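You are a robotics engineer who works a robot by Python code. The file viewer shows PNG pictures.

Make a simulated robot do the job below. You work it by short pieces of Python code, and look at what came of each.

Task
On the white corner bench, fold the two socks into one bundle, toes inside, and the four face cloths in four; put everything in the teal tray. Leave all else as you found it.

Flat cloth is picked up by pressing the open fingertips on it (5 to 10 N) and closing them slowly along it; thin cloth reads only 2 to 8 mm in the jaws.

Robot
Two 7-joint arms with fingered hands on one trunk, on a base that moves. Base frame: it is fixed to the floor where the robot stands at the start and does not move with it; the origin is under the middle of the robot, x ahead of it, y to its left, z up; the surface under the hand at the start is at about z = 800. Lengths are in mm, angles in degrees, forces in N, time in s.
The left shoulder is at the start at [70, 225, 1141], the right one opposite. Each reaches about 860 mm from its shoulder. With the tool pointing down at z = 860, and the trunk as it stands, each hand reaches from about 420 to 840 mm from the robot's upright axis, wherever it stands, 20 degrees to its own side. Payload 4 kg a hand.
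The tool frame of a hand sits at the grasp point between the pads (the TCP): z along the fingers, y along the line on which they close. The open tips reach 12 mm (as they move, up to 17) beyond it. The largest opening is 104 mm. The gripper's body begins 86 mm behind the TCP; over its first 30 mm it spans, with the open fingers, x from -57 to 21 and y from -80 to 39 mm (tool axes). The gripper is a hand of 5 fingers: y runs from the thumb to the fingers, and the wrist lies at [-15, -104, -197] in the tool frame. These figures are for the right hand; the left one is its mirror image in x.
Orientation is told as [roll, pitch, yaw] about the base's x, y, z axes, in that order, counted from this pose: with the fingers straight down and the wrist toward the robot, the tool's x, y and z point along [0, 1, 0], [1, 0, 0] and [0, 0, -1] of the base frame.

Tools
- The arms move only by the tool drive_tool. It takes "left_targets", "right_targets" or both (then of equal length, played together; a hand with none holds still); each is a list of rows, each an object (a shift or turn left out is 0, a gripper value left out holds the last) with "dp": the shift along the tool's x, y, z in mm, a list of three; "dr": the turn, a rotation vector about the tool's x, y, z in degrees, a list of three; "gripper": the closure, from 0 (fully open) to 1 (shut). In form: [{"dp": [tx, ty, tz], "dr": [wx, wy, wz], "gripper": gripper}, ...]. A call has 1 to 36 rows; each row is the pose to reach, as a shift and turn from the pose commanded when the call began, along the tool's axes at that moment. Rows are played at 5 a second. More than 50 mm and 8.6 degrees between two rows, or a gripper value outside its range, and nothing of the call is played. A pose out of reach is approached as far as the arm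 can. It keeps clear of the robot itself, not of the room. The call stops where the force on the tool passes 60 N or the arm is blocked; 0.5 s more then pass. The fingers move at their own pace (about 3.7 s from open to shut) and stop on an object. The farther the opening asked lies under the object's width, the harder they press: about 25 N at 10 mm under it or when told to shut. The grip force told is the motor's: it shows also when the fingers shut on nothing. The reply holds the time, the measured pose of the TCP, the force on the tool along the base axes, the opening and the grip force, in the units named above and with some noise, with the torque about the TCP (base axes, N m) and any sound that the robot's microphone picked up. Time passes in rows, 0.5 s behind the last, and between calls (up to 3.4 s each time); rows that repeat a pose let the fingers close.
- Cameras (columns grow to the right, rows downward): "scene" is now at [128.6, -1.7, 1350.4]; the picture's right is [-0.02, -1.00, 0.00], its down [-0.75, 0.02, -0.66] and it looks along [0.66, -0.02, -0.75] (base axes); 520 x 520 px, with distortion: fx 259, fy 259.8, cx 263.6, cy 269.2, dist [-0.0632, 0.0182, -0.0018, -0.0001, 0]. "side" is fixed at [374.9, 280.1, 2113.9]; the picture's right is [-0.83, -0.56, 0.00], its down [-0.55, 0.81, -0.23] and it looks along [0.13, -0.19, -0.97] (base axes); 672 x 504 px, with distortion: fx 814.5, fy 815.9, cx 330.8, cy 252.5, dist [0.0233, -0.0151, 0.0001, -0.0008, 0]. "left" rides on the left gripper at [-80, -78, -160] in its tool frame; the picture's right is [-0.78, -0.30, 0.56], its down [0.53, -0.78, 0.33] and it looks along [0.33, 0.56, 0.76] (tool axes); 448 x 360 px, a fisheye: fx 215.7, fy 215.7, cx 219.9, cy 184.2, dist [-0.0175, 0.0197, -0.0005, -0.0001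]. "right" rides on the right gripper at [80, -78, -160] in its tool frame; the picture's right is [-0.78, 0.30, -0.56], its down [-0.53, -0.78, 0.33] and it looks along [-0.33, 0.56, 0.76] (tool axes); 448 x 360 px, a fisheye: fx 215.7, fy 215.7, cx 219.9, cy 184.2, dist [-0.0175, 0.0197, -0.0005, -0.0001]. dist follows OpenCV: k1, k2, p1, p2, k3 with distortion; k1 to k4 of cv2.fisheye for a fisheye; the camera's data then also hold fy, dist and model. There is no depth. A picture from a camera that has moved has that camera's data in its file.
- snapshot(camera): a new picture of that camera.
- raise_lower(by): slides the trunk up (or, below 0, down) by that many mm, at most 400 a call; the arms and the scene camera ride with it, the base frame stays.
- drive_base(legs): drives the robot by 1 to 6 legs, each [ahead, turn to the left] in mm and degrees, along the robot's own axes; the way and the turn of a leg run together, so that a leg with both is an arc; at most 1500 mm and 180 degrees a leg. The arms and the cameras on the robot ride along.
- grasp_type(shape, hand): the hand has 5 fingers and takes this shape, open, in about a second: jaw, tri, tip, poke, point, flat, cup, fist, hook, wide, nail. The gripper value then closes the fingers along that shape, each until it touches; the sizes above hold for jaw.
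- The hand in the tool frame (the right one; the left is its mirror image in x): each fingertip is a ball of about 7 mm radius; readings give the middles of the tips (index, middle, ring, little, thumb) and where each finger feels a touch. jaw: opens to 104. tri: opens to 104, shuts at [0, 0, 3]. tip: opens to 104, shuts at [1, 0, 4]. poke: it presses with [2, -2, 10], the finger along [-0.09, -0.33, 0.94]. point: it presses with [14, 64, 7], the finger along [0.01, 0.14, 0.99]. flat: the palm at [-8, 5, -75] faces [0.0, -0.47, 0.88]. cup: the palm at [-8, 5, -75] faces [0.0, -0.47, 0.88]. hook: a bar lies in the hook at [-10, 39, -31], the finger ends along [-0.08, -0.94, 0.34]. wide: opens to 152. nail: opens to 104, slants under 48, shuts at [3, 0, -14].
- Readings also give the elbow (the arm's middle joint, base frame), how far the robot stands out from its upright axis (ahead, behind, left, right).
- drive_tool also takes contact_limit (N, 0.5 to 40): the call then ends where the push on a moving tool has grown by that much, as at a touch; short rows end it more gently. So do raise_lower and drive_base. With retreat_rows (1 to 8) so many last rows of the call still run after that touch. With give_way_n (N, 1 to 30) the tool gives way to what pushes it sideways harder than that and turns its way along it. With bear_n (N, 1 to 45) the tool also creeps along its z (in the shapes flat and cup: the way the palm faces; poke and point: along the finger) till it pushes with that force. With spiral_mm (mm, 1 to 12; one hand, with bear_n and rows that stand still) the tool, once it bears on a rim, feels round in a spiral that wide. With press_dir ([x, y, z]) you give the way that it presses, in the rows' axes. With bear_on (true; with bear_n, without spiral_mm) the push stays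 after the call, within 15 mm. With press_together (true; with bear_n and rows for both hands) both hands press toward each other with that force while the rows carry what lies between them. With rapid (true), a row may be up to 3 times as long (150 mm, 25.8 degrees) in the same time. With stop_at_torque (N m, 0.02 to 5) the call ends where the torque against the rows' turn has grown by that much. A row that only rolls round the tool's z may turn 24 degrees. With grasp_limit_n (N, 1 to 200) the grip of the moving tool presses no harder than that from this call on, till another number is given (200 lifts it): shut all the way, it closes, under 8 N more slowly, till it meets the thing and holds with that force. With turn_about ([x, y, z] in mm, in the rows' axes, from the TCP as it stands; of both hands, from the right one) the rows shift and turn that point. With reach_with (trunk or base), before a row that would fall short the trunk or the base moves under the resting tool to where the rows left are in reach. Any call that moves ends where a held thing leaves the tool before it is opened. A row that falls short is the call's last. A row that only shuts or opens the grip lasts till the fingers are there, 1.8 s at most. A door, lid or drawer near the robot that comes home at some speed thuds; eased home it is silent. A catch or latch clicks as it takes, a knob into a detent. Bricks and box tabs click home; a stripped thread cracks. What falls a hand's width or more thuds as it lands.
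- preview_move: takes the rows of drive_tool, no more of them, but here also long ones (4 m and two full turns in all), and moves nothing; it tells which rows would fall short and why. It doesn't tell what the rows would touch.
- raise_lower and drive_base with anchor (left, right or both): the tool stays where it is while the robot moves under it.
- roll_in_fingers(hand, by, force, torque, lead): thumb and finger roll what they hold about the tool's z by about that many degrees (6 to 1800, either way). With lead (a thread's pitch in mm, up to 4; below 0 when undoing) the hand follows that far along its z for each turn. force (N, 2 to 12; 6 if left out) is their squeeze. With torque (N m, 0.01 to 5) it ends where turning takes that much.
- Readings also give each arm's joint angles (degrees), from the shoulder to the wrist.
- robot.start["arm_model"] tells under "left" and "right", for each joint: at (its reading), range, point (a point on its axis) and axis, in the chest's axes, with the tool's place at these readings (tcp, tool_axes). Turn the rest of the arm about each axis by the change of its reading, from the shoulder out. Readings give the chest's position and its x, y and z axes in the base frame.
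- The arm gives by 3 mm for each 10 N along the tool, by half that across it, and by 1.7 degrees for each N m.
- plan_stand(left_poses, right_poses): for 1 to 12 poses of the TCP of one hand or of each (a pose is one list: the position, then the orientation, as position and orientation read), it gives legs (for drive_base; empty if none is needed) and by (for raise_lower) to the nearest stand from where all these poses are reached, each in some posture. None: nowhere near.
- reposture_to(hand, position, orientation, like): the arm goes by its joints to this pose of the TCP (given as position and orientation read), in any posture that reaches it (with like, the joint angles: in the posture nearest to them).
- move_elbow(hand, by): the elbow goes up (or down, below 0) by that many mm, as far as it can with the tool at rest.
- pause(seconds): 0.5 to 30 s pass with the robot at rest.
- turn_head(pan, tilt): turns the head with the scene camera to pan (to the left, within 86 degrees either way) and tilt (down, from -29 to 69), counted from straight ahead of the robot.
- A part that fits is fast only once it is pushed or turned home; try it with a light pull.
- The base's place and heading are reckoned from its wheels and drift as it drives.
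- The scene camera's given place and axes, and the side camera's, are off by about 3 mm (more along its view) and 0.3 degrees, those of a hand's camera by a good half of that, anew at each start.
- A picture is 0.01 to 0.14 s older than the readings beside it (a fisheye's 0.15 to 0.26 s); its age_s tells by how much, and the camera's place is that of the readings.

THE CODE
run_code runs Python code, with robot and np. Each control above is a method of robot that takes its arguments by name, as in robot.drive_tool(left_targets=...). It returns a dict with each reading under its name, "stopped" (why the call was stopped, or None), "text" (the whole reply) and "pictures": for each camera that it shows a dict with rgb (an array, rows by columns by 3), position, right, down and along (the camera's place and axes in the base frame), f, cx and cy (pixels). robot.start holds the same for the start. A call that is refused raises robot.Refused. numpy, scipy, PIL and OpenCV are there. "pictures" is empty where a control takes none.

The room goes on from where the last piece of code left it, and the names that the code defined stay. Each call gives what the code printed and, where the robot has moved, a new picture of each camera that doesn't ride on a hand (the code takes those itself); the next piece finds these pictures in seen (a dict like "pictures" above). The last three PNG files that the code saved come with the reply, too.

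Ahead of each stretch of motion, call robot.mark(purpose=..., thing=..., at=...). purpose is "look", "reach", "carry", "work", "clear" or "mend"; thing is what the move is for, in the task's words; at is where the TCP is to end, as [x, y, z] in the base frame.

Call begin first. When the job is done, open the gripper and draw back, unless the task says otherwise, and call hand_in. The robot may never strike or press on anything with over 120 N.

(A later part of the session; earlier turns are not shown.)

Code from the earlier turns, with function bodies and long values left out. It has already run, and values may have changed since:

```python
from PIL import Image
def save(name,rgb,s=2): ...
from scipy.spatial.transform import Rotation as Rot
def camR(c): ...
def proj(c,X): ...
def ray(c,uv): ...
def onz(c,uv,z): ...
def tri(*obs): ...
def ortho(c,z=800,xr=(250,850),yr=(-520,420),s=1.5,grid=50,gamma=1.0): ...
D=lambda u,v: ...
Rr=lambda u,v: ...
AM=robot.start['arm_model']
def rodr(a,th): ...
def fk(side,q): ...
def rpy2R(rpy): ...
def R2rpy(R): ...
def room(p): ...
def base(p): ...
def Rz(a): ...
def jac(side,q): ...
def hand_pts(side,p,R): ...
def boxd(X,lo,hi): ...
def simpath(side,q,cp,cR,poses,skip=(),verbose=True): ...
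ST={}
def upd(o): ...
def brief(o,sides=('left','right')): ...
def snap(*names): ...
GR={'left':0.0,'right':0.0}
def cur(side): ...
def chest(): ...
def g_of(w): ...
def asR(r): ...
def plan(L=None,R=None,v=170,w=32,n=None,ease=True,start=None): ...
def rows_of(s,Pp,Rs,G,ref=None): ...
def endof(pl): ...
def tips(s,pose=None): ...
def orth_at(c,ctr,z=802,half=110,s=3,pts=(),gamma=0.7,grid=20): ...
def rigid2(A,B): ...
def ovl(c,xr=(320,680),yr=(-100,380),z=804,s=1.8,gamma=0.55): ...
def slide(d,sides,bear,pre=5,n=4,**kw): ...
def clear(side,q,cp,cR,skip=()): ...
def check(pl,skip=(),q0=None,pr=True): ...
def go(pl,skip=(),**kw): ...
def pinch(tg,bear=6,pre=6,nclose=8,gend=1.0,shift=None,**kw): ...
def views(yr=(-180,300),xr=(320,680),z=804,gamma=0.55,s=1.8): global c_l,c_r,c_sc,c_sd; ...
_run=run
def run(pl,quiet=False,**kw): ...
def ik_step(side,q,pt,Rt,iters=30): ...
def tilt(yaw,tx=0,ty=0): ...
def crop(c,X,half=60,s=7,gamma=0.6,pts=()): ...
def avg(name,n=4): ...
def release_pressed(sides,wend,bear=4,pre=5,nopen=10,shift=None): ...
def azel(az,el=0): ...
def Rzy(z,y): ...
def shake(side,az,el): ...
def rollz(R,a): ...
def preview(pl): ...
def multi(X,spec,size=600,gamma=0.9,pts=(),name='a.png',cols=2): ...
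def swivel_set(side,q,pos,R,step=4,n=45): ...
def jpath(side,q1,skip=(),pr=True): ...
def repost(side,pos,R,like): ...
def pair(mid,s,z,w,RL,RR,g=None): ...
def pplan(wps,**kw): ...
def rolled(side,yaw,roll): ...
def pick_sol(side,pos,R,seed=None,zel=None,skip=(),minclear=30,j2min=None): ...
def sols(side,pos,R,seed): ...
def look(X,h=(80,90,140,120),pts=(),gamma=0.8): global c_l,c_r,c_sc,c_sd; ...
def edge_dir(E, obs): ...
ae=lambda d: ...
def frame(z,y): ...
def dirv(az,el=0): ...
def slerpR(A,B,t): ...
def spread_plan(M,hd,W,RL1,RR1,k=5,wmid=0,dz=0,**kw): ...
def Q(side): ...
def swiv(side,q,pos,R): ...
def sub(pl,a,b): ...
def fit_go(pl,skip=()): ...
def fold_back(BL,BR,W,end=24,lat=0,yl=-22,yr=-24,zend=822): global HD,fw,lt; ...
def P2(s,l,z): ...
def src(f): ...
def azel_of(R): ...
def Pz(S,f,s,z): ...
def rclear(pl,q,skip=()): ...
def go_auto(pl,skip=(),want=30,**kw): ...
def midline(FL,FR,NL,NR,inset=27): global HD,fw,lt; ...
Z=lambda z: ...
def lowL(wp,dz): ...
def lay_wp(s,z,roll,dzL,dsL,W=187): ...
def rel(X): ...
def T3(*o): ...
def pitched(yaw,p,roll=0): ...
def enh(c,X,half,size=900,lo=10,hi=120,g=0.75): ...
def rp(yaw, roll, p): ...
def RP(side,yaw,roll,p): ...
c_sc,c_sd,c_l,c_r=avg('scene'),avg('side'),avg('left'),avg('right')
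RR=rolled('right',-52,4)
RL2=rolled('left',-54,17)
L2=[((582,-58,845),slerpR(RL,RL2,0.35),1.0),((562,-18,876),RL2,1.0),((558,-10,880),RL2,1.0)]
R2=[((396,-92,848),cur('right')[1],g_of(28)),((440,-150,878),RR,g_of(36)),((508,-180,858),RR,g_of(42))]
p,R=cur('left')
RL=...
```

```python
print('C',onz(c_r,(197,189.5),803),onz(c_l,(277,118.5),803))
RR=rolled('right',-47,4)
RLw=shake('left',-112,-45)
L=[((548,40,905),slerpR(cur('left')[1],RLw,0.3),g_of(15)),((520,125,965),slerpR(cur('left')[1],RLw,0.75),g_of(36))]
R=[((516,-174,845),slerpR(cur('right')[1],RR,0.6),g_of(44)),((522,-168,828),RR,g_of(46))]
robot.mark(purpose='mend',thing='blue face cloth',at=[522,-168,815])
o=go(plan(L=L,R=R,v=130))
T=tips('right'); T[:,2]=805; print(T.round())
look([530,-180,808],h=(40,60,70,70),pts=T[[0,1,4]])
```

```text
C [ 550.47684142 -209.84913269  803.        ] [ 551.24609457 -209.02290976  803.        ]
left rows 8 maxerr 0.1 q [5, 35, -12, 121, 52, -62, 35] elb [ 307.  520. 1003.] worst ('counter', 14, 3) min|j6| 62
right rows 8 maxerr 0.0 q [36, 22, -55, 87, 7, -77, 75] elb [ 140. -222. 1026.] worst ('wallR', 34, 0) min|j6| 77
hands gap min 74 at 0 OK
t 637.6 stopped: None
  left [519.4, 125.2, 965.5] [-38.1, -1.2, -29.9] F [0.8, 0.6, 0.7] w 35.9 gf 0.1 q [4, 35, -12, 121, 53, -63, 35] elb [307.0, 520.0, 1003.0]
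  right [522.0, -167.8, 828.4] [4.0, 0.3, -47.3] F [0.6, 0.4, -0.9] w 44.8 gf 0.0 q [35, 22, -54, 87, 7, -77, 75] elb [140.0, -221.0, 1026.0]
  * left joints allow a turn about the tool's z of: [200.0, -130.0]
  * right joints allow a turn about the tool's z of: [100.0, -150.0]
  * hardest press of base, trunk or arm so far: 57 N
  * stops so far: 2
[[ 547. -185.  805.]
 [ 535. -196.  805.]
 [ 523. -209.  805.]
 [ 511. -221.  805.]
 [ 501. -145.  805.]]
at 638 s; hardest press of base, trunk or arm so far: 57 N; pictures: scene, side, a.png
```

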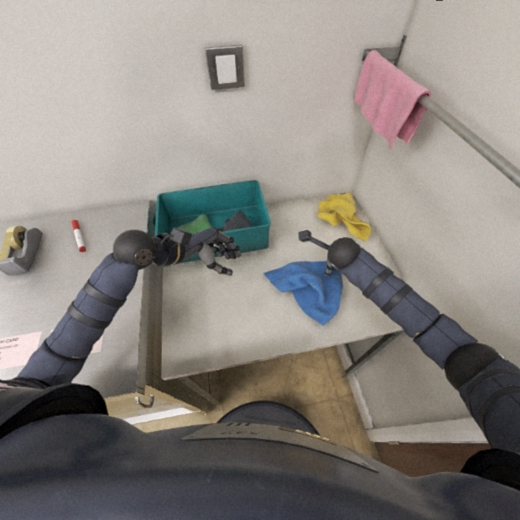

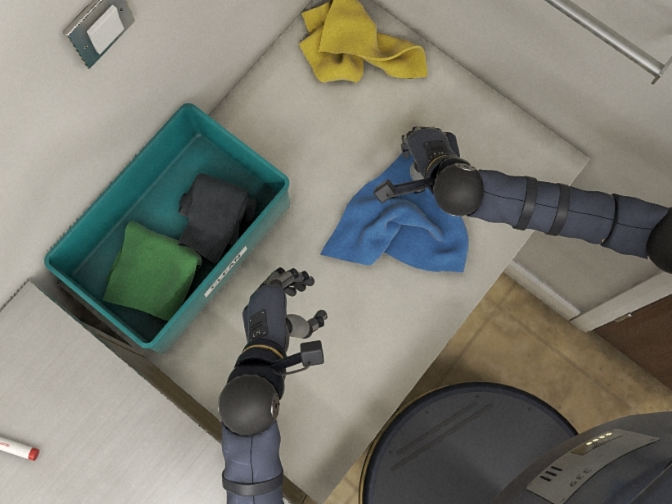

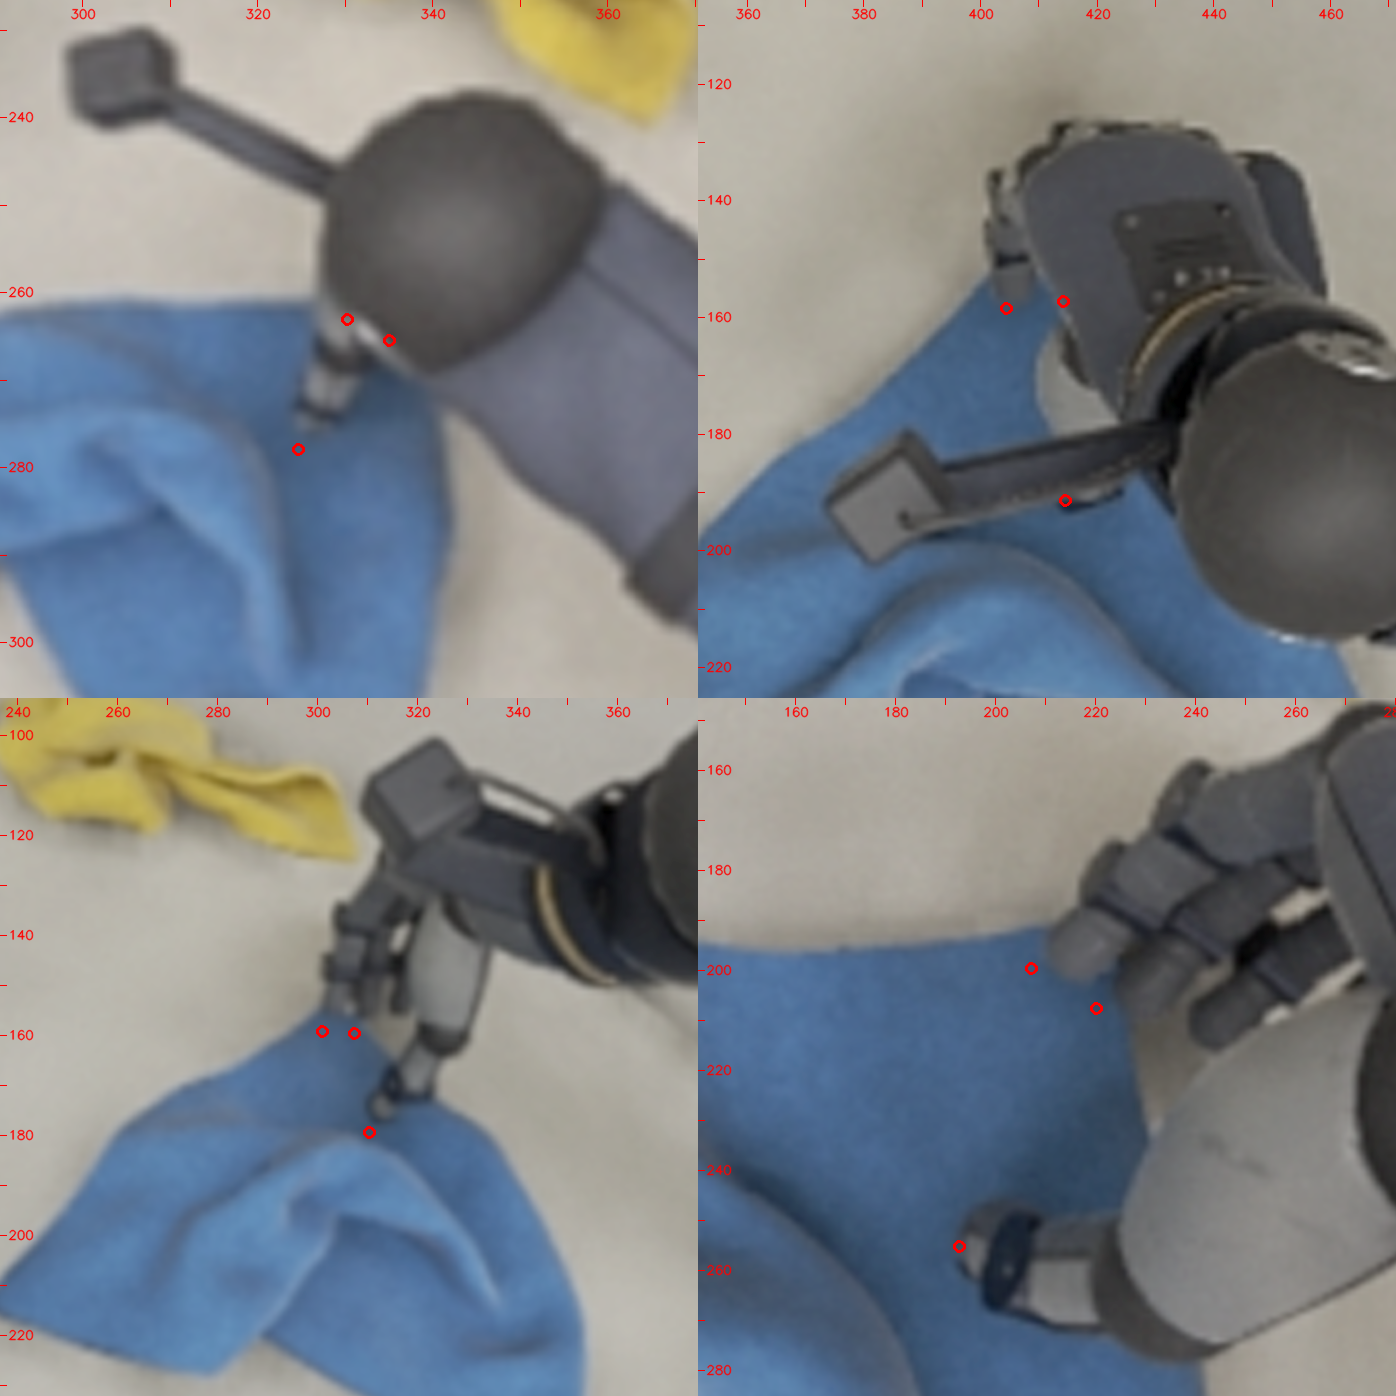

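```python
o=pinch({'right':[522,-168,817]},bear=7,pre=6,nclose=10,shift={'right':12},grasp_limit_n=15)
look([530,-180,812],h=(40,60,50,70))
print(ST['right_fingertips'])
```

```text
t 641.9 stopped: None
  right [531.7, -175.2, 812.9] [4.2, -0.3, -46.9] F [-1.8, 1.3, 7.8] w 11.1 gf 15.5 q [36, 21, -54, 82, 6, -73, 74] elb [144.0, -216.0, 1024.0]
  * right joints allow a turn about the tool's z of: [90.0, -130.0]
  * hardest press of base, trunk or arm so far: 57 N
  * stops so far: 2
[[6.4, 12.0, 3.1], [-11.0, 10.2, 2.7], [-28.1, 8.8, 0.4], [-43.5, 10.3, -12.8], [1.1, -7.1, 1.1]]
at 642 s; hardest press of base, trunk or arm so far: 57 N; pictures: scene, side, a.png
```

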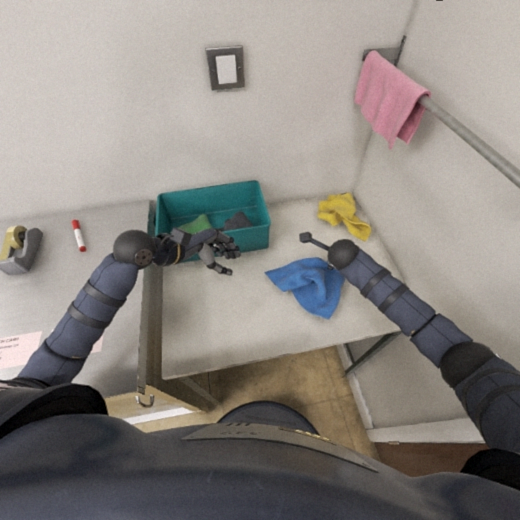

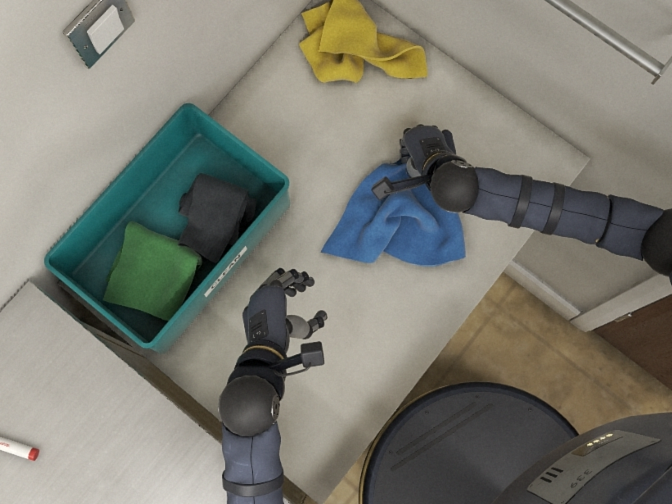

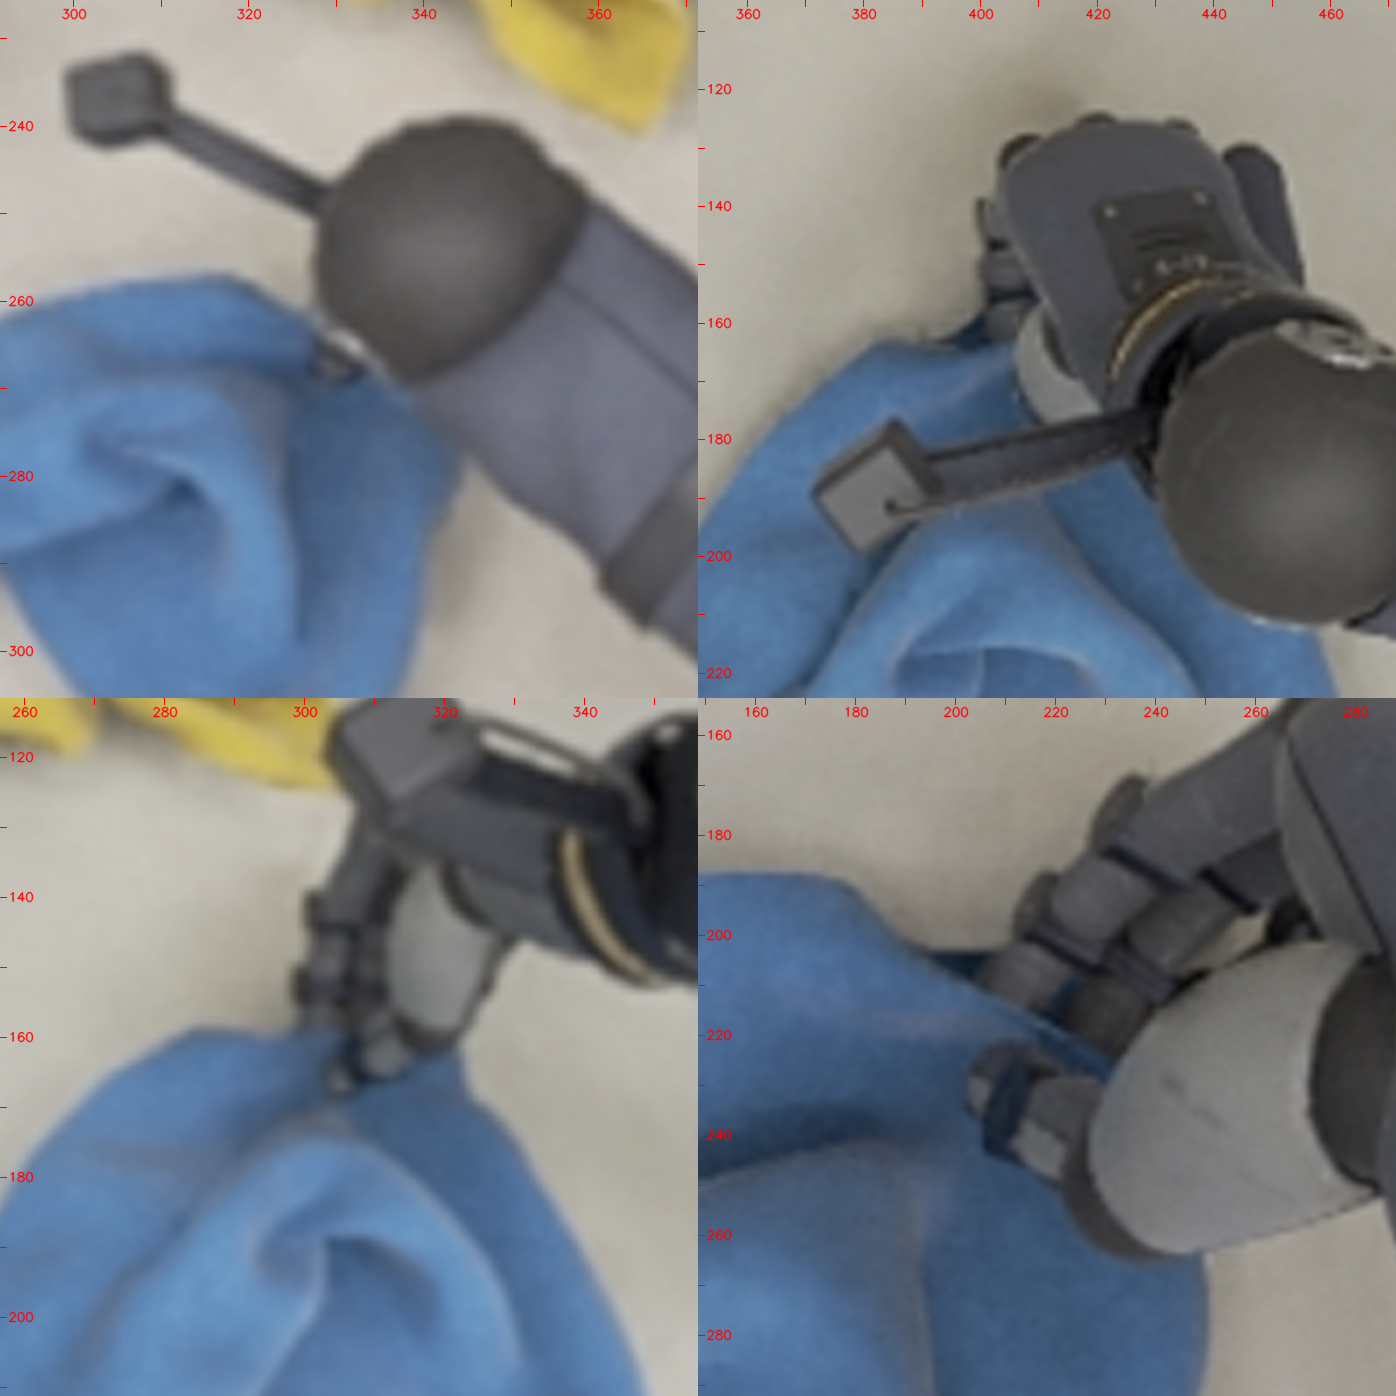

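```python
R0=cur('right')[1]
for P,Rh in [((510,-10,1190),shake('right',50,-35)),((520,-20,1170),shake('right',48,-45)),((520,-10,1160),shake('right',45,-55)),((530,0,1160),shake('right',45,-50))]:
    R=[((531,-172,860),R0,1.0),((525,-125,985),slerpR(R0,Rh,0.4),1.0),(P,Rh,1.0)]
    print(P); r=check(plan(R=R,v=130))
```

```text
(510, -10, 1190)
right rows 24 maxerr 0.1 q [42, 15, -32, 129, 25, -89, 90] elb [ 185. -205. 1045.] worst ('wallR', 21, 13) min|j6| 79
hands gap min 131 at 0 OK
(520, -20, 1170)
right rows 23 maxerr 0.1 q [45, 13, -35, 124, 23, -97, 87] elb [ 204. -202. 1059.] worst ('wallR', 26, 12) min|j6| 80
hands gap min 131 at 0 OK
(520, -10, 1160)
right rows 23 maxerr 0.1 q [50, 8, -39, 121, 18, -108, 86] elb [ 234. -183. 1075.] worst ('wallR', 31, 11) min|j6| 80
hands gap min 131 at 0 OK
(530, 0, 1160)
right rows 23 maxerr 0.1 q [48, 8, -40, 121, 17, -103, 88] elb [ 228. -178. 1066.] worst ('wallR', 29, 11) min|j6| 80
hands gap min 131 at 0 OK
at 642 s; hardest press of base, trunk or arm so far: 57 N; pictures: none, as the robot has not moved
```

```python
Rh=shake('right',50,-35); P=(510,-10,1200)
robot.mark(purpose='carry',thing='blue face cloth',at=list(P))
R=[((531,-172,860),R0,1.0),((523,-120,995),slerpR(R0,Rh,0.4),1.0),(P,Rh,1.0)]
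o=go(plan(R=R,v=130))
look([510,-10,1050],h=(110,150,170,170))
```

```text
right rows 24 maxerr 0.1 q [43, 14, -31, 129, 26, -91, 90] elb [ 192. -204. 1050.] worst ('wallR', 22, 13) min|j6| 80
hands gap min 131 at 0 OK
t 645.4 stopped: stopped in row 13 (right hand): the arm was blocked (forearm on something outside); the commanded pose is now the measured one
  right [516.3, -144.8, 907.2] [9.1, 0.9, 1.7] F [0.1, -1.3, -1.4] w 7.8 gf 15.1 q [46, 37, -58, 94, 51, -57, 24] elb [121.0, -297.0, 1091.0]
  * right joints allow a turn about the tool's z of: [170.0, -110.0]
  * the right forearm leant on something, up to 49 N
  * hardest press of base, trunk or arm so far: 57 N
  * stops so far: 3
  * stopped in row 13 (right hand): the arm was blocked (forearm on something outside); the commanded pose is now the measured one
Traceback (most recent call last):
  File "code287", line 4, in <module>
    o=go(plan(R=R,v=130))
  File "code19", line 39, in go
    if o['stopped'] and not kw.get('contact_limit'): raise RuntimeError('stopped: '+o['stopped'])
                                                     ^^^^^^^^^^^^^^^^^^^^^^^^^^^^^^^^^^^^^^^^^^^^
RuntimeError: stopped: stopped in row 13 (right hand): the arm was blocked (forearm on something outside); the commanded pose is now the measured one
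at 645 s; hardest press of base, trunk or arm so far: 57 N; pictures: scene, side
```

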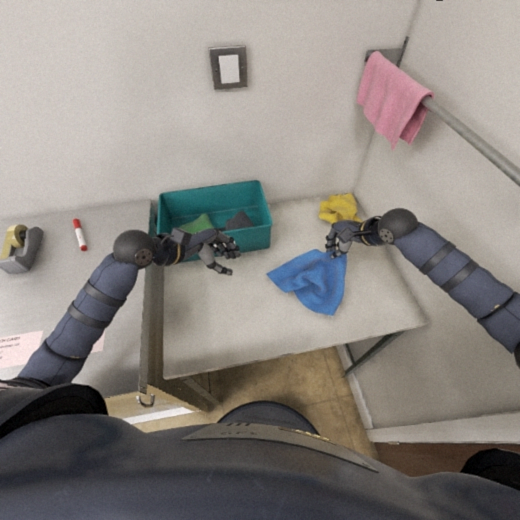

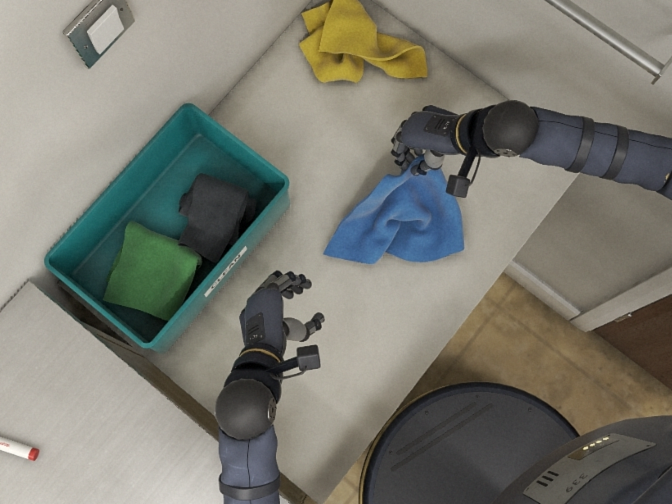

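```python
print(ST['text'])
print(np.round(R0,3)); print(np.round(Rh,3)); print(np.round(cur('right')[1],3))
```

```text
clock: 645.4
left_position: [520.2, 130.8, 965.2]
left_orientation: [-38.3, -1.5, -29.9]
left_ft_force: [1.2, 0.9, 1.5]
left_torque: [0.12, -0.09, 0.0]
left_grip_width: 35.9
left_finger_force: 0.0
left_shape: jaw
left_fingertips: [[-5.8, 25.1, 4.0], [10.9, 25.4, 3.4], [27.7, 25.7, 1.0], [43.3, 26.2, -11.7], [0.2, -25.2, 3.2]]
left_joint angles: [4.6, 35.1, -12.1, 121.3, 52.6, -62.5, 35.1]
left_elbow: [307.0, 520.0, 1003.0]
right_position: [516.3, -144.8, 907.2]
right_orientation: [9.1, 0.9, 1.7]
right_ft_force: [0.1, -1.3, -1.4]
right_torque: [0.23, -0.1, 0.2]
right_grip_width: 7.8
right_finger_force: 15.1
right_shape: jaw
right_fingertips: [[5.2, 11.8, 3.5], [-11.0, 10.2, 2.7], [-27.6, 6.4, 1.7], [-42.9, 7.9, -12.7], [3.7, -5.8, 1.1]]
right_joint angles: [45.9, 37.2, -57.7, 93.6, 51.2, -56.8, 24.3]
right_elbow: [121.0, -297.0, 1091.0]
right joints allow a turn about the tool's z of: [170.0, -110.0]
the right forearm leant on something, up to 49 N
trunk travel left (down, up): [-768.0, 172.0]
robot x, y, heading: [36.6, 194.4, -24.1]
stands out: [630.0, 270.0, 490.0, 490.0]
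chest position: [38.7, 196.4, 1273.1]
chest axes: [[0.9137, -0.4065, 0.0017], [0.4065, 0.9137, -0.0056], [0.0007, 0.0058, 1.0]]
head pan, tilt: [7.9, 56.0]
hardest press of base, trunk or arm so far: 57 N
stops so far: 3
stopped in row 13 (right hand): the arm was blocked (forearm on something outside); the commanded pose is now the measured one
[[ 0.728  0.683  0.057]
 [ 0.682 -0.73   0.046]
 [ 0.073  0.005 -0.997]]
[[ 0.369  0.766  0.527]
 [ 0.439 -0.643  0.628]
 [ 0.819  0.    -0.574]]
[[ 0.711  0.703  0.036]
 [ 0.683 -0.701  0.205]
 [ 0.169 -0.121 -0.978]]
at 645 s; hardest press of base, trunk or arm so far: 57 N; pictures: none, as the robot has not moved
```

```python
import types
used={}
def names(co):
    s=set(co.co_names)
    for c in co.co_consts:
        if isinstance(c,types.CodeType): s|=names(c)
    return s
import dis
def gl(co):
    s={i.argval for i in dis.get_instructions(co) if i.opname in('LOAD_GLOBAL','LOAD_NAME')}
    for c in co.co_consts:
        if isinstance(c,types.CodeType): s|=gl(c)
    return s
for k,f in list(globals().items()):
    if isinstance(f,types.FunctionType) and f.__globals__ is globals() and k not in('names','gl'):
        for n in gl(f.__code__):
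            if n in globals() and not isinstance(globals()[n],(types.ModuleType,type)): used.setdefault(n,[]).append(k)
for n,v in used.items():
    g=globals()[n]
    if not isinstance(g,types.FunctionType): print(n,type(g).__name__,v)
print([n for n in used if isinstance(globals()[n],types.FunctionType)])
```

```text
AM dict ['fk', 'ik_step', 'check', '_ik', 'swivel_set', 'pick_sol']
R0 ndarray ['rpy2R', 'R2rpy']
RM ndarray ['room', 'base']
HS list ['hand_pts']
OBST dict ['clear']
ST dict ['upd', 'cur', 'chest', 'check', 'run', 'tips', 'release_pressed', 'f', 'jpath', 'pick_sol', 'Q', 'go_auto']
robot Robot ['snap', '_run', 'preview', 'repost', 'fit_go', 'go_auto']
SIDE_OFF ndarray ['snap']
GR dict ['plan', 'pinch', 'slide', '_run', 'release_pressed']
LOG list ['run']
c_r dict ['views', 'look']
c_sd dict ['views', 'look']
c_sc dict ['views', 'look']
c_l dict ['views', 'look']
lim ndarray ['sols']
cR ndarray ['sols']
cp ndarray ['sols']
fw ndarray ['pair', 'P2', 'lay_wp']
lt ndarray ['pair', 'fold_back', 'P2', 'midline']
HD int ['fold_back', 'midline', 'lay_wp']
B ndarray ['P2']
M0 ndarray ['lay_wp']
s0 dict ['lay_wp']
pL ndarray ['rel']
RL ndarray ['rel']
['camR', 'ray', 'proj', 'D', 'rodr', 'fk', '_ik', 'hand_pts', 'room', 'boxd', 'R2rpy', 'ik_step', 'clear', 'rpy2R', 'cur', 'asR', 'chest', '_run', 'ortho', 'run', 'check', 'ovl', 'save', 'snap', 'brief', 'upd', 'rows_of', 'jac', 'g_of', 'azel', 'Rzy', 'crop', 'swivel_set', 'plan', 'shake', 'avg', 'multi', 'dirv', 'slerpR', 'go', 'rolled', 'pair', 'Q', 'rclear', 'swiv', 'Z', 'tri', 'frame']
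at 645 s; hardest press of base, trunk or arm so far: 57 N; pictures: none, as the robot has not moved
```

```python
R0=np.array([[0,1,0],[1,0,0],[0,0,-1.]])
def rpy2R(rpy,_B=R0.copy()): return Rot.from_euler('xyz',rpy,degrees=True).as_matrix()@_B
def R2rpy(R,_B=R0.copy()): return Rot.from_matrix(R@_B.T).as_euler('xyz',degrees=True)
def sane(sides):
    cp_,cR_=chest()
    for s in sides:
        f_=fk(s,Q(s)); p_,R_=cur(s)
        e=np.linalg.norm(cp_+cR_@f_[0]-p_); a_=np.degrees(Rot.from_matrix((cR_@f_[1]).T@R_).magnitude())
        assert e<15 and a_<3,(s,e,a_)
    return e,a_
print(sane(['left']),sane(['right']))
_run_old=_run
def _run(pl,quiet=False,**kw):
    sane(list(pl)); return _run_old(pl,quiet,**kw)
def prof(pl,s='right',skip=(),q=None):
    cp_,cR_=chest(); q=Q(s) if q is None else np.array(q,float); out=[clear(s,q,cp_,cR_,skip)[:2]]
    for p_,R_ in zip(pl[s][0],pl[s][1]):
        q=ik_step(s,q,cR_.T@(p_-cp_),cR_.T@R_)[0]; out.append(clear(s,q,cp_,cR_,skip)[:2])
    print([(a[:5],b) for a,b in out]); return q
Rc=cur('right')[1]; print(np.round(Rc,2))
Rh=shake('right',46,-38); PH=(515,-5,1200)
Rw=[((522,-115,925),rolled('right',-25,12),1.0),((522,-85,1000),rolled('right',-42,24),1.0),(PH,Rh,1.0)]
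plx=plan(R=Rw,v=130); prof(plx); r=check(plx)
```

```text
(np.float64(0.45275102809752454), np.float64(0.034565615985219615)) (np.float64(0.6319027296221315), np.float64(0.10966781392026743))
[[-0.03  1.   -0.02]
 [ 0.99  0.03  0.16]
 [ 0.16 -0.02 -0.99]]
[('wallR', -29), ('wallR', -27), ('wallR', -24), ('wallR', -18), ('wallR', -11), ('wallR', -2), ('wallR', 4), ('wallR', 8), ('wallR', 14), ('wallR', 19), ('wallR', 21), ('wallR', 23), ('wallR', 26), ('wallR', 31), ('wallR', 36), ('wallR', 42), ('wallR', 48), ('wallR', 53), ('wallR', 56)]
right rows 18 maxerr 0.1 q [48, 16, -37, 128, 24, -94, 97] elb [ 206. -214. 1074.] worst ('wallR', -27, 0) min|j6| 57
hands gap min 171 at 9 NOT OK
at 645 s; hardest press of base, trunk or arm so far: 57 N; pictures: none, as the robot has not moved
```

```python
robot.mark(purpose='mend',thing='blue face cloth',at=list(PH))
o=run(plx)
look([515,-5,1050],h=(110,150,170,170))
```

```text
t 649.5 stopped: None
  right [514.7, -10.6, 1199.0] [52.1, 0.2, -43.9] F [-0.4, -3.1, -1.8] w 7.8 gf 14.9 q [48, 16, -36, 128, 24, -95, 96] elb [206.0, -218.0, 1071.0]
  * right joints allow a turn about the tool's z of: [70.0, -70.0]
  * the right forearm leant on something, up to 32 N
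  * hardest press of base, trunk or arm so far: 57 N
  * stops so far: 3
at 651 s; hardest press of base, trunk or arm so far: 57 N; pictures: scene, side, a.png
```

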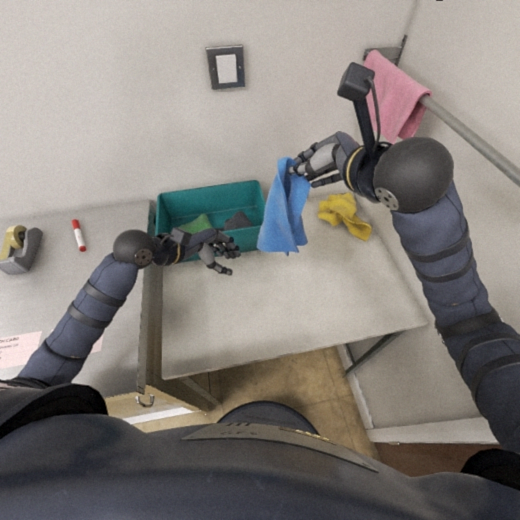

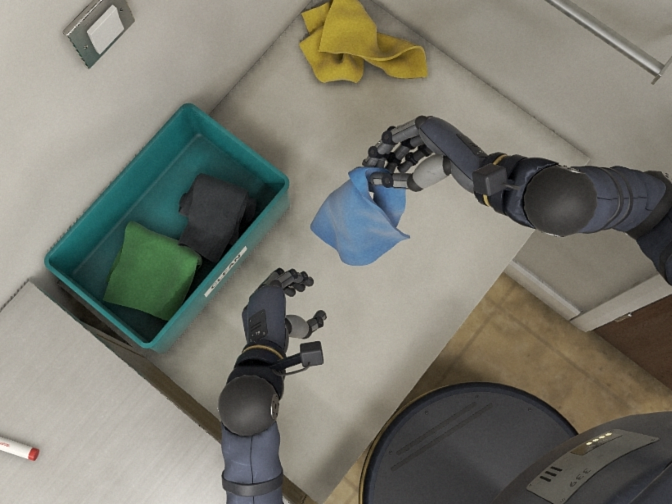

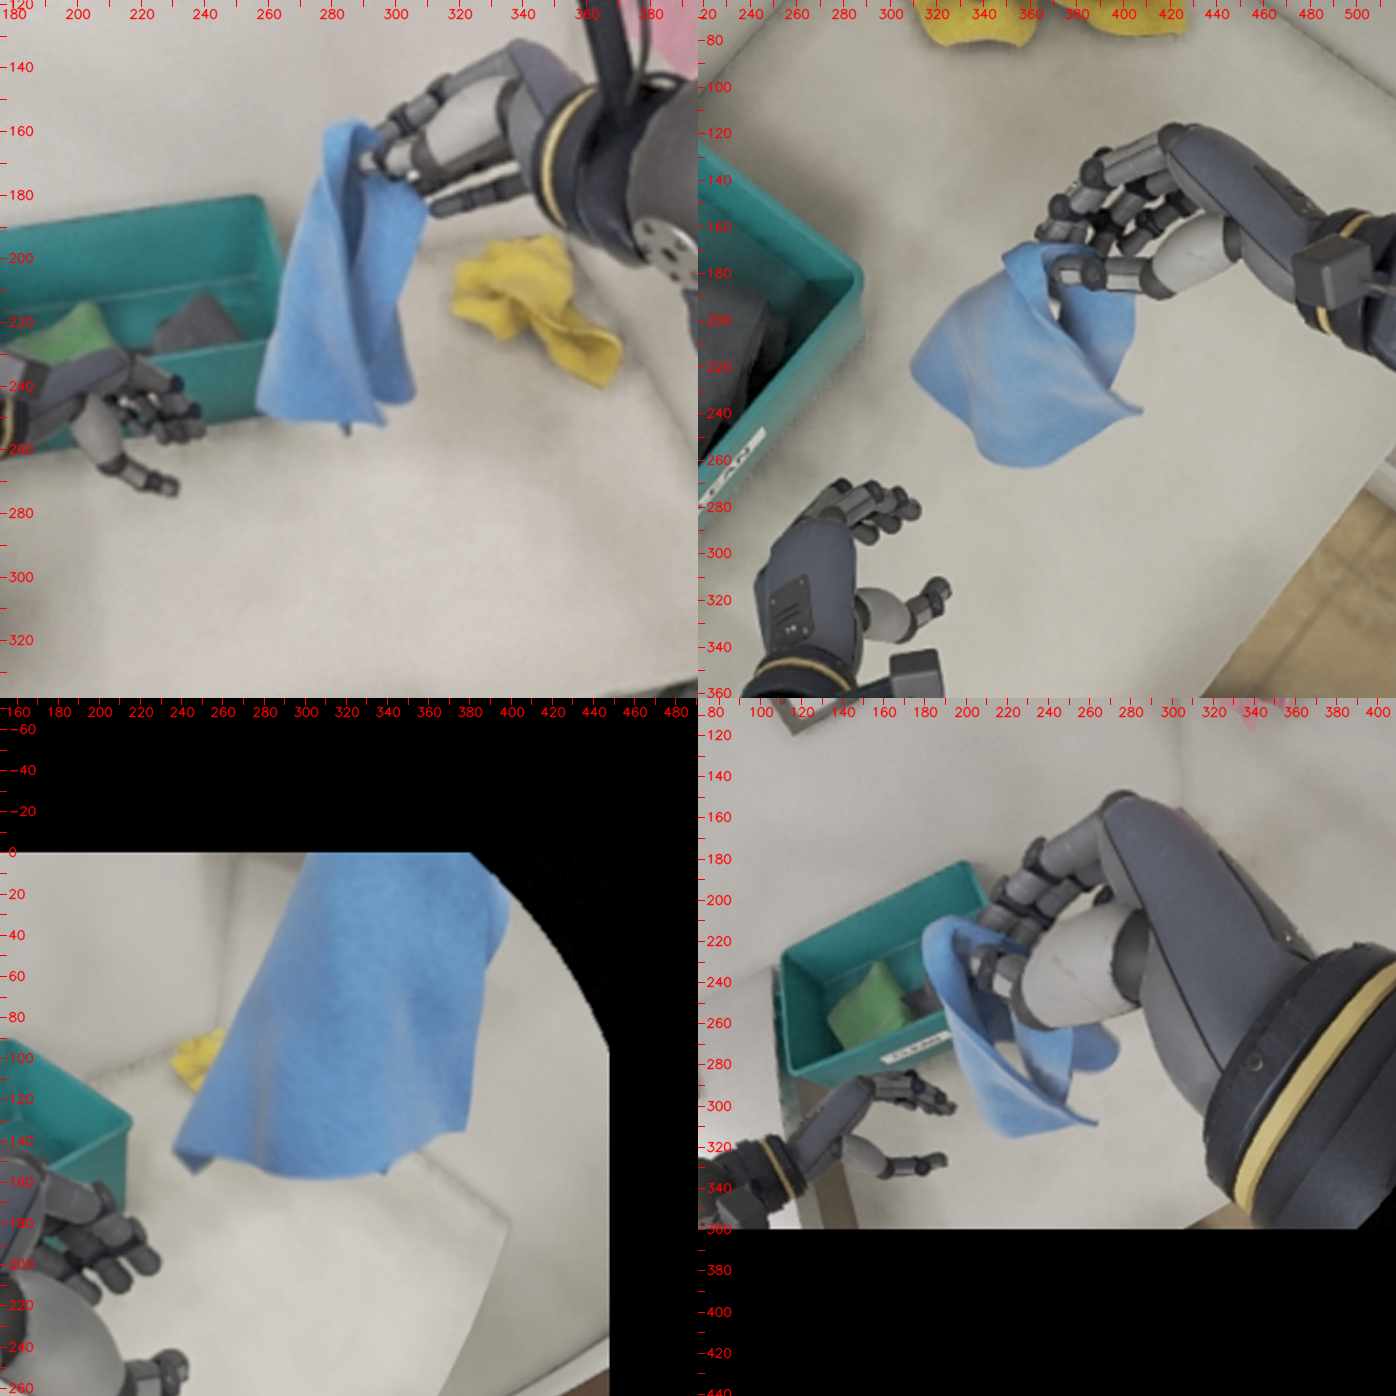

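```python
c_sc,c_sd,c_l,c_r=avg('scene'),avg('side'),avg('left'),avg('right')
X=[490,0,1010]
a=enh(c_sc,X,45,800,20,220,1.0); b=enh(c_sd,X,70,800,10,220,1.0); c=enh(c_l,X,110,800,20,220,1.0); d=enh(c_r,X,60,800,20,220,1.0)
Image.fromarray(np.vstack([np.hstack([a,b]),np.hstack([c,d])])).save('a.png')
```

```text
at 654 s; hardest press of base, trunk or arm so far: 57 N; pictures: a.png
```

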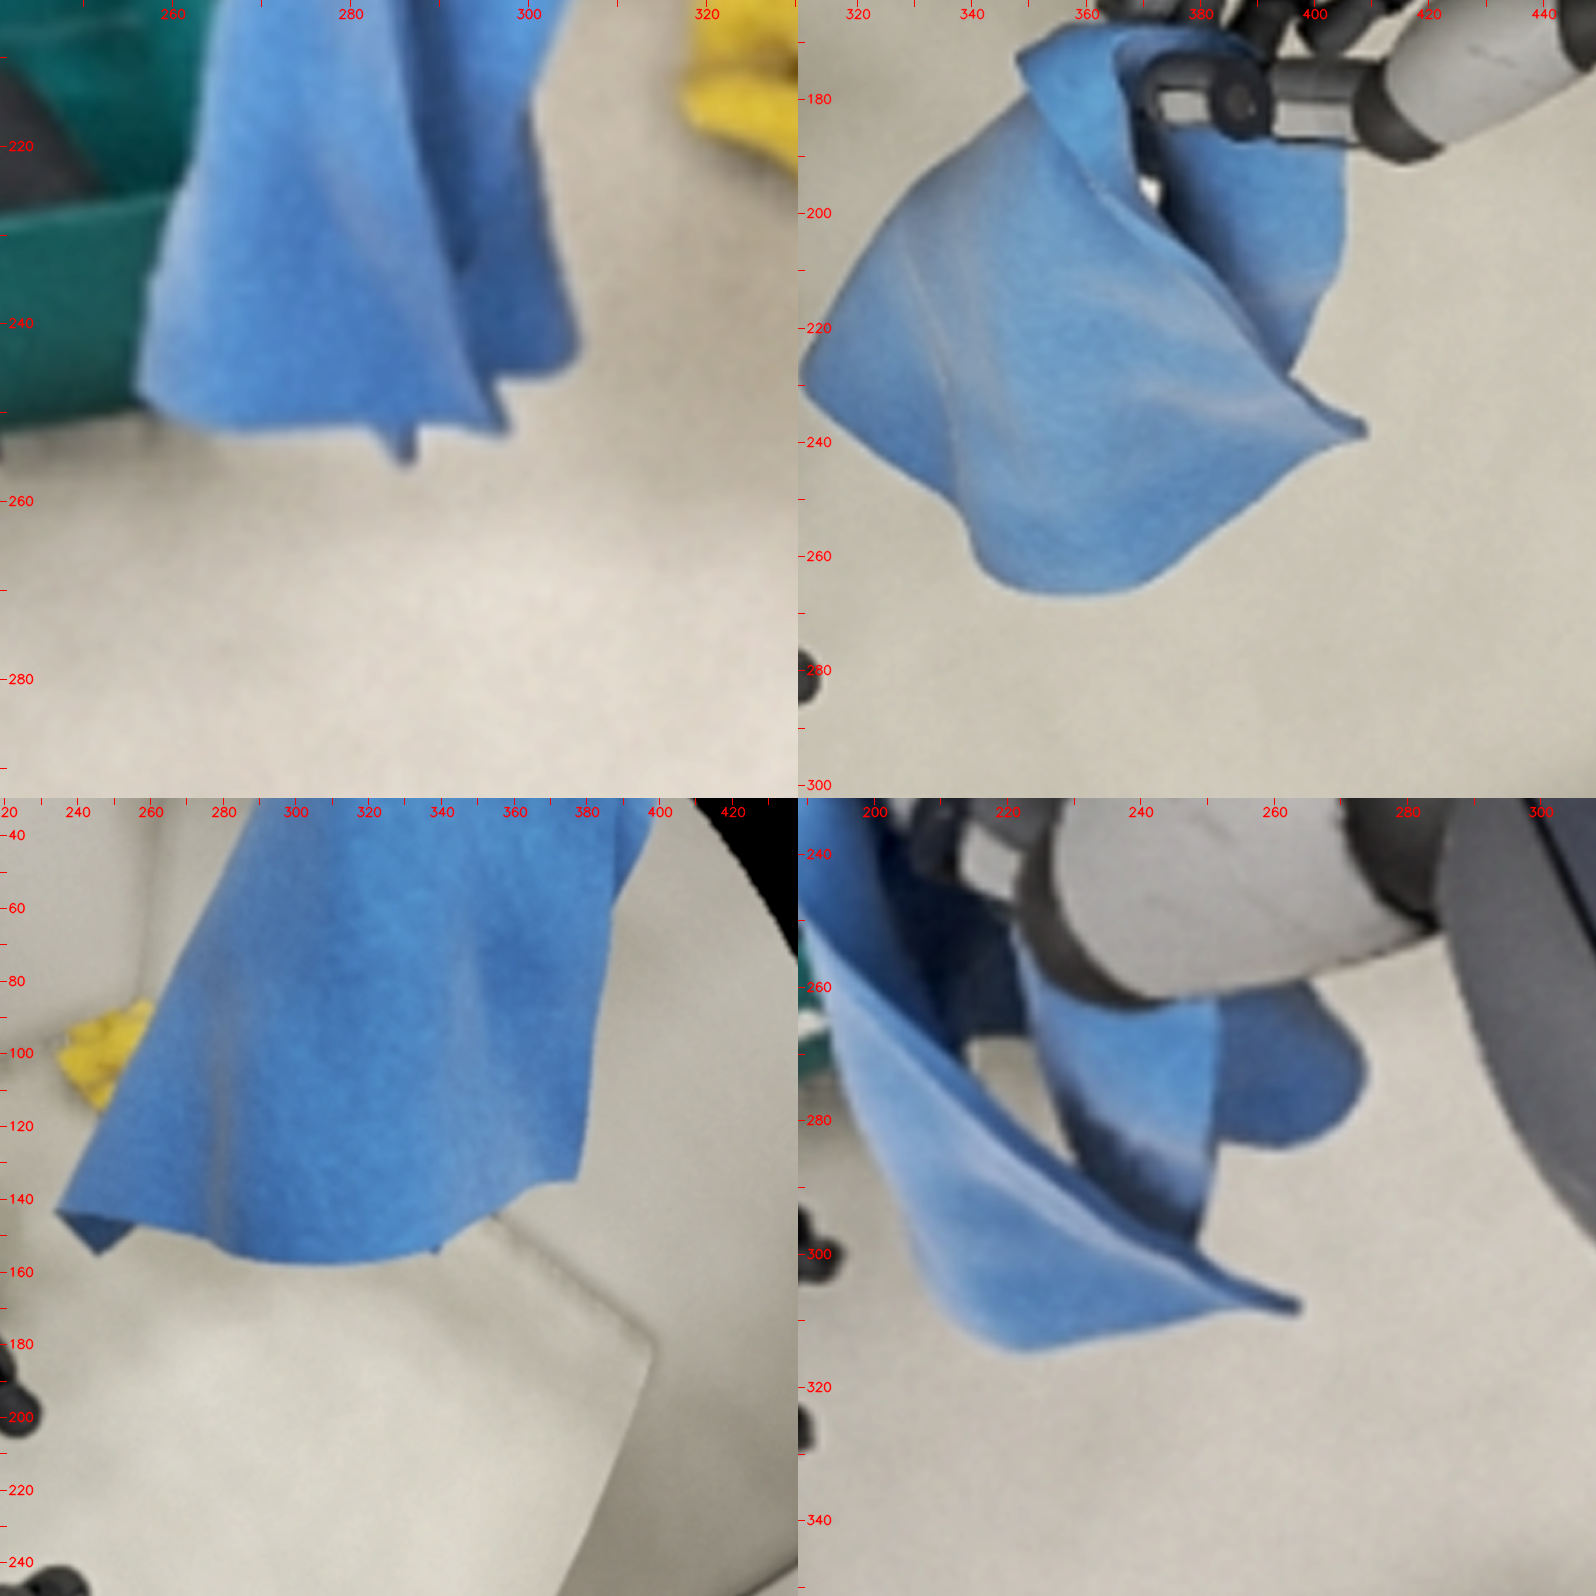

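```python
E,err=tri((c_sc,(297.5,252.5)),(c_sd,(409,238.5)),(c_l,(377,135)),(c_r,(264,308))); print('ear',E,err)
d1=edge_dir(E,[(c_l,(381,95)),(c_sd,(396,229))]); d1b=edge_dir(E,[(c_l,(381,95)),(c_sc,(293,238))])
d2=edge_dir(E,[(c_l,(362,137)),(c_sd,(399,243))]); d2b=edge_dir(E,[(c_l,(340,152)),(c_sd,(384,253))])
print(d1,d1b,d2,d2b); n=np.cross(d1,d2); print('normal',n/np.linalg.norm(n))
print('other tip',tri((c_sc,(286.5,256)),(c_l,(338,155))))
print('low',tri((c_sc,(256.5,247)),(c_l,(234,143)),(c_sd,(310,229))), )
print('top',tri((c_sd,(348,173)),(c_sc,(278,160))))
```

```text
ear [ 449.6   -8.1 1042.9] [0.8, 0.5, 1.6, 0.6]
[0.31789859 0.22597174 0.92080251] [0.32172341 0.19990621 0.9254899 ] [ 0.56945797  0.7964497  -0.20343424] [ 0.46622232  0.81316576 -0.34842244]
normal [-0.79137073  0.59812017  0.12643035]
other tip (array([ 474. ,    3.7, 1003.6]), [0.5, 1.1])
low (array([578.9,  41.5, 953.9]), [7.1, 10.5, 4.3])
top (array([ 543.2,    9.5, 1202.4]), [1.1, 0.7])
at 654 s; hardest press of base, trunk or arm so far: 57 N; pictures: none, as the robot has not moved
```

```python
def arm_sph(s,q):
    cp_,cR_=chest(); p_,R_,pts,axs=fk(s,q); W_=lambda x:cp_+x@cR_.T
    sh,el,wr=W_(pts[1]),W_(pts[3]),W_(pts[5])
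    X_=[sh+(el-sh)*t for t in np.linspace(0.4,1,4)]+[el+(wr-el)*t for t in np.linspace(.15,1,7)]
    r_=[58,56,56,58]+[56,52,50,46,44,42,42]
    h,hr=hand_pts(s,W_(p_),cR_@R_)
    return np.vstack([X_,h]),np.r_[r_,hr]
def gap(ql,qr):
    a_,ar=arm_sph('left',ql); b_,br=arm_sph('right',qr)
    return (np.linalg.norm(a_[:,None]-b_[None],axis=2)-ar[:,None]-br[None]).min()
def reach(s,q,P_,R_,n=10):
    cp_,cR_=chest(); p0,Ra=fk(s,q)[:2]; p0=cp_+cR_@p0; Ra=cR_@Ra; em=0
    for t in np.linspace(0,1,n+1)[1:]:
        q,e,er=ik_step(s,q,cR_.T@(p0+(np.array(P_,float)-p0)*t-cp_),cR_.T@slerpR(Ra,R_,t))
    return q,max(e,er)
def marg(s,q):
    rg=np.array(AM[s]['range']); return np.minimum(q-rg[:,0],rg[:,1]-q).min()
pR,RRc=cur('right'); cp_,cR_=chest(); res=[]
for th in (-20,-35,-50,-60):
  for el in (-38,-22):
    for PR in [(560,20,1220),(600,60,1220),(640,60,1220),(600,120,1220),(660,130,1220),(640,0,1220),(680,60,1220)]:
      Rr_=shake('right',46+th,el); qr,e1=reach('right',Q('right'),PR,Rr_)
      if e1>2: continue
      cr=clear('right',qr,cp_,cR_)[1]
      Ee=np.array(PR)+Rot.from_euler('z',th,degrees=True).apply(E-pR)
      for sk in (30,42):
        for ell in (-25,-5,10):
          Rl_=shake('left',53+th-sk,ell); ql,e2=reach('left',Q('left'),Ee+dirv(53+th)*18,Rl_)
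          if e2>2: continue
          res.append((round(gap(ql,qr)),th,el,PR,sk,ell,cr,clear('left',ql,cp_,cR_)[1],round(marg('right',qr)),round(marg('left',ql)),ql.round().astype(int).tolist(),qr.round().astype(int).tolist()))
res.sort(key=lambda t:-min(t[0],t[6]+10,t[7]+15,3*t[8]+15,3*t[9]+15))
for x in res[:25]: print(x)
```

```text
(-6, -35, -22, (560, 20, 1220), 42, -5, 133, -13, -6, 8, [20, 8, -63, 111, -70, -107, 155], [50, -2, -55, 117, -23, -108, 124])
(25, -35, -22, (560, 20, 1220), 42, 10, 133, -22, -6, 2, [16, 8, -62, 104, -83, -100, 170], [50, -2, -55, 117, -23, -108, 124])
(3, -35, -22, (640, 0, 1220), 42, -5, 123, 10, -9, 8, [27, 8, -57, 101, -61, -100, 159], [53, -5, -50, 101, -20, -94, 125])
(9, -35, -38, (640, 0, 1220), 42, -25, 89, 37, -10, 3, [34, 7, -55, 105, -43, -112, 142], [63, -6, -50, 94, -7, -107, 118])
(27, -35, -38, (640, 0, 1220), 42, -5, 89, 10, -10, 8, [27, 8, -57, 101, -61, -100, 159], [63, -6, -50, 94, -7, -107, 118])
(-15, -35, -22, (640, 0, 1220), 42, -25, 123, 37, -9, 3, [34, 7, -55, 105, -43, -112, 142], [53, -5, -50, 101, -20, -94, 125])
(7, -20, -22, (600, 120, 1220), 42, -5, 123, -25, -11, 8, [11, 8, -48, 114, -78, -106, 152], [56, -7, -61, 107, -12, -96, 129])
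(38, -20, -22, (600, 120, 1220), 42, 10, 123, -19, -11, 4, [8, 8, -47, 107, -89, -99, 168], [56, -7, -61, 107, -12, -96, 129])
(12, -20, -22, (680, 60, 1220), 42, -5, 120, 24, -11, 5, [31, 8, -55, 95, -61, -110, 161], [56, -7, -50, 93, -10, -80, 121])
(-8, -35, -22, (600, 60, 1220), 30, -5, 117, -6, -11, 3, [22, 8, -57, 107, -70, -112, 156], [57, -7, -61, 105, -19, -106, 133])
(21, -35, -22, (600, 60, 1220), 30, 10, 117, -14, -11, 2, [19, 8, -57, 99, -82, -106, 170], [57, -7, -61, 105, -19, -106, 133])
(-8, -35, -22, (600, 60, 1220), 42, -25, 117, -12, -11, 6, [20, 8, -48, 120, -54, -109, 132], [57, -7, -61, 105, -19, -106, 133])
(7, -35, -22, (600, 60, 1220), 42, -5, 117, -22, -11, 8, [9, 8, -47, 115, -72, -91, 152], [57, -7, -61, 105, -19, -106, 133])
(44, -35, -22, (600, 60, 1220), 42, 10, 117, -15, -11, 1, [6, 8, -46, 108, -86, -84, 171], [57, -7, -61, 105, -19, -106, 133])
(4, -35, -22, (640, 60, 1220), 30, -5, 113, -1, -12, 8, [24, 8, -52, 103, -67, -107, 157], [60, -8, -60, 96, -17, -100, 134])
(30, -35, -22, (640, 60, 1220), 30, 10, 113, -9, -12, 0, [21, 8, -52, 96, -79, -101, 172], [60, -8, -60, 96, -17, -100, 134])
(-6, -35, -22, (640, 60, 1220), 42, -25, 113, -7, -12, 8, [21, 8, -43, 116, -51, -104, 132], [60, -8, -60, 96, -17, -100, 134])
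(12, -35, -22, (640, 60, 1220), 42, -5, 113, -25, -12, 8, [12, 8, -42, 111, -68, -86, 152], [60, -8, -60, 96, -17, -100, 134])
(49, -35, -22, (640, 60, 1220), 42, 10, 113, -24, -12, 0, [10, 8, -42, 104, -83, -80, 172], [60, -8, -60, 96, -17, -100, 134])
(31, -50, -38, (600, 60, 1220), 30, -25, 74, -20, -12, 8, [16, 8, -43, 122, -53, -102, 129], [101, -8, -90, 88, 44, -115, 172])
(90, -50, -38, (600, 60, 1220), 30, -5, 74, -14, -12, 8, [6, 8, -41, 117, -71, -83, 150], [101, -8, -90, 88, 44, -115, 172])
(130, -50, -38, (600, 60, 1220), 30, 10, 74, -5, -12, 1, [3, 8, -40, 109, -86, -75, 171], [101, -8, -90, 88, 44, -115, 172])
(28, -50, -38, (600, 60, 1220), 42, -25, 74, -20, -12, 8, [8, 8, -34, 129, -46, -86, 119], [101, -8, -90, 88, 44, -115, 172])
(91, -50, -38, (600, 60, 1220), 42, -5, 74, 16, -12, 8, [-3, 8, -32, 124, -64, -63, 144], [101, -8, -90, 88, 44, -115, 172])
(132, -50, -38, (600, 60, 1220), 42, 10, 74, 14, -12, 1, [-5, 8, -31, 115, -83, -55, 171], [101, -8, -90, 88, 44, -115, 172])
at 654 s; hardest press of base, trunk or arm so far: 57 N; pictures: none, as the robot has not moved
```

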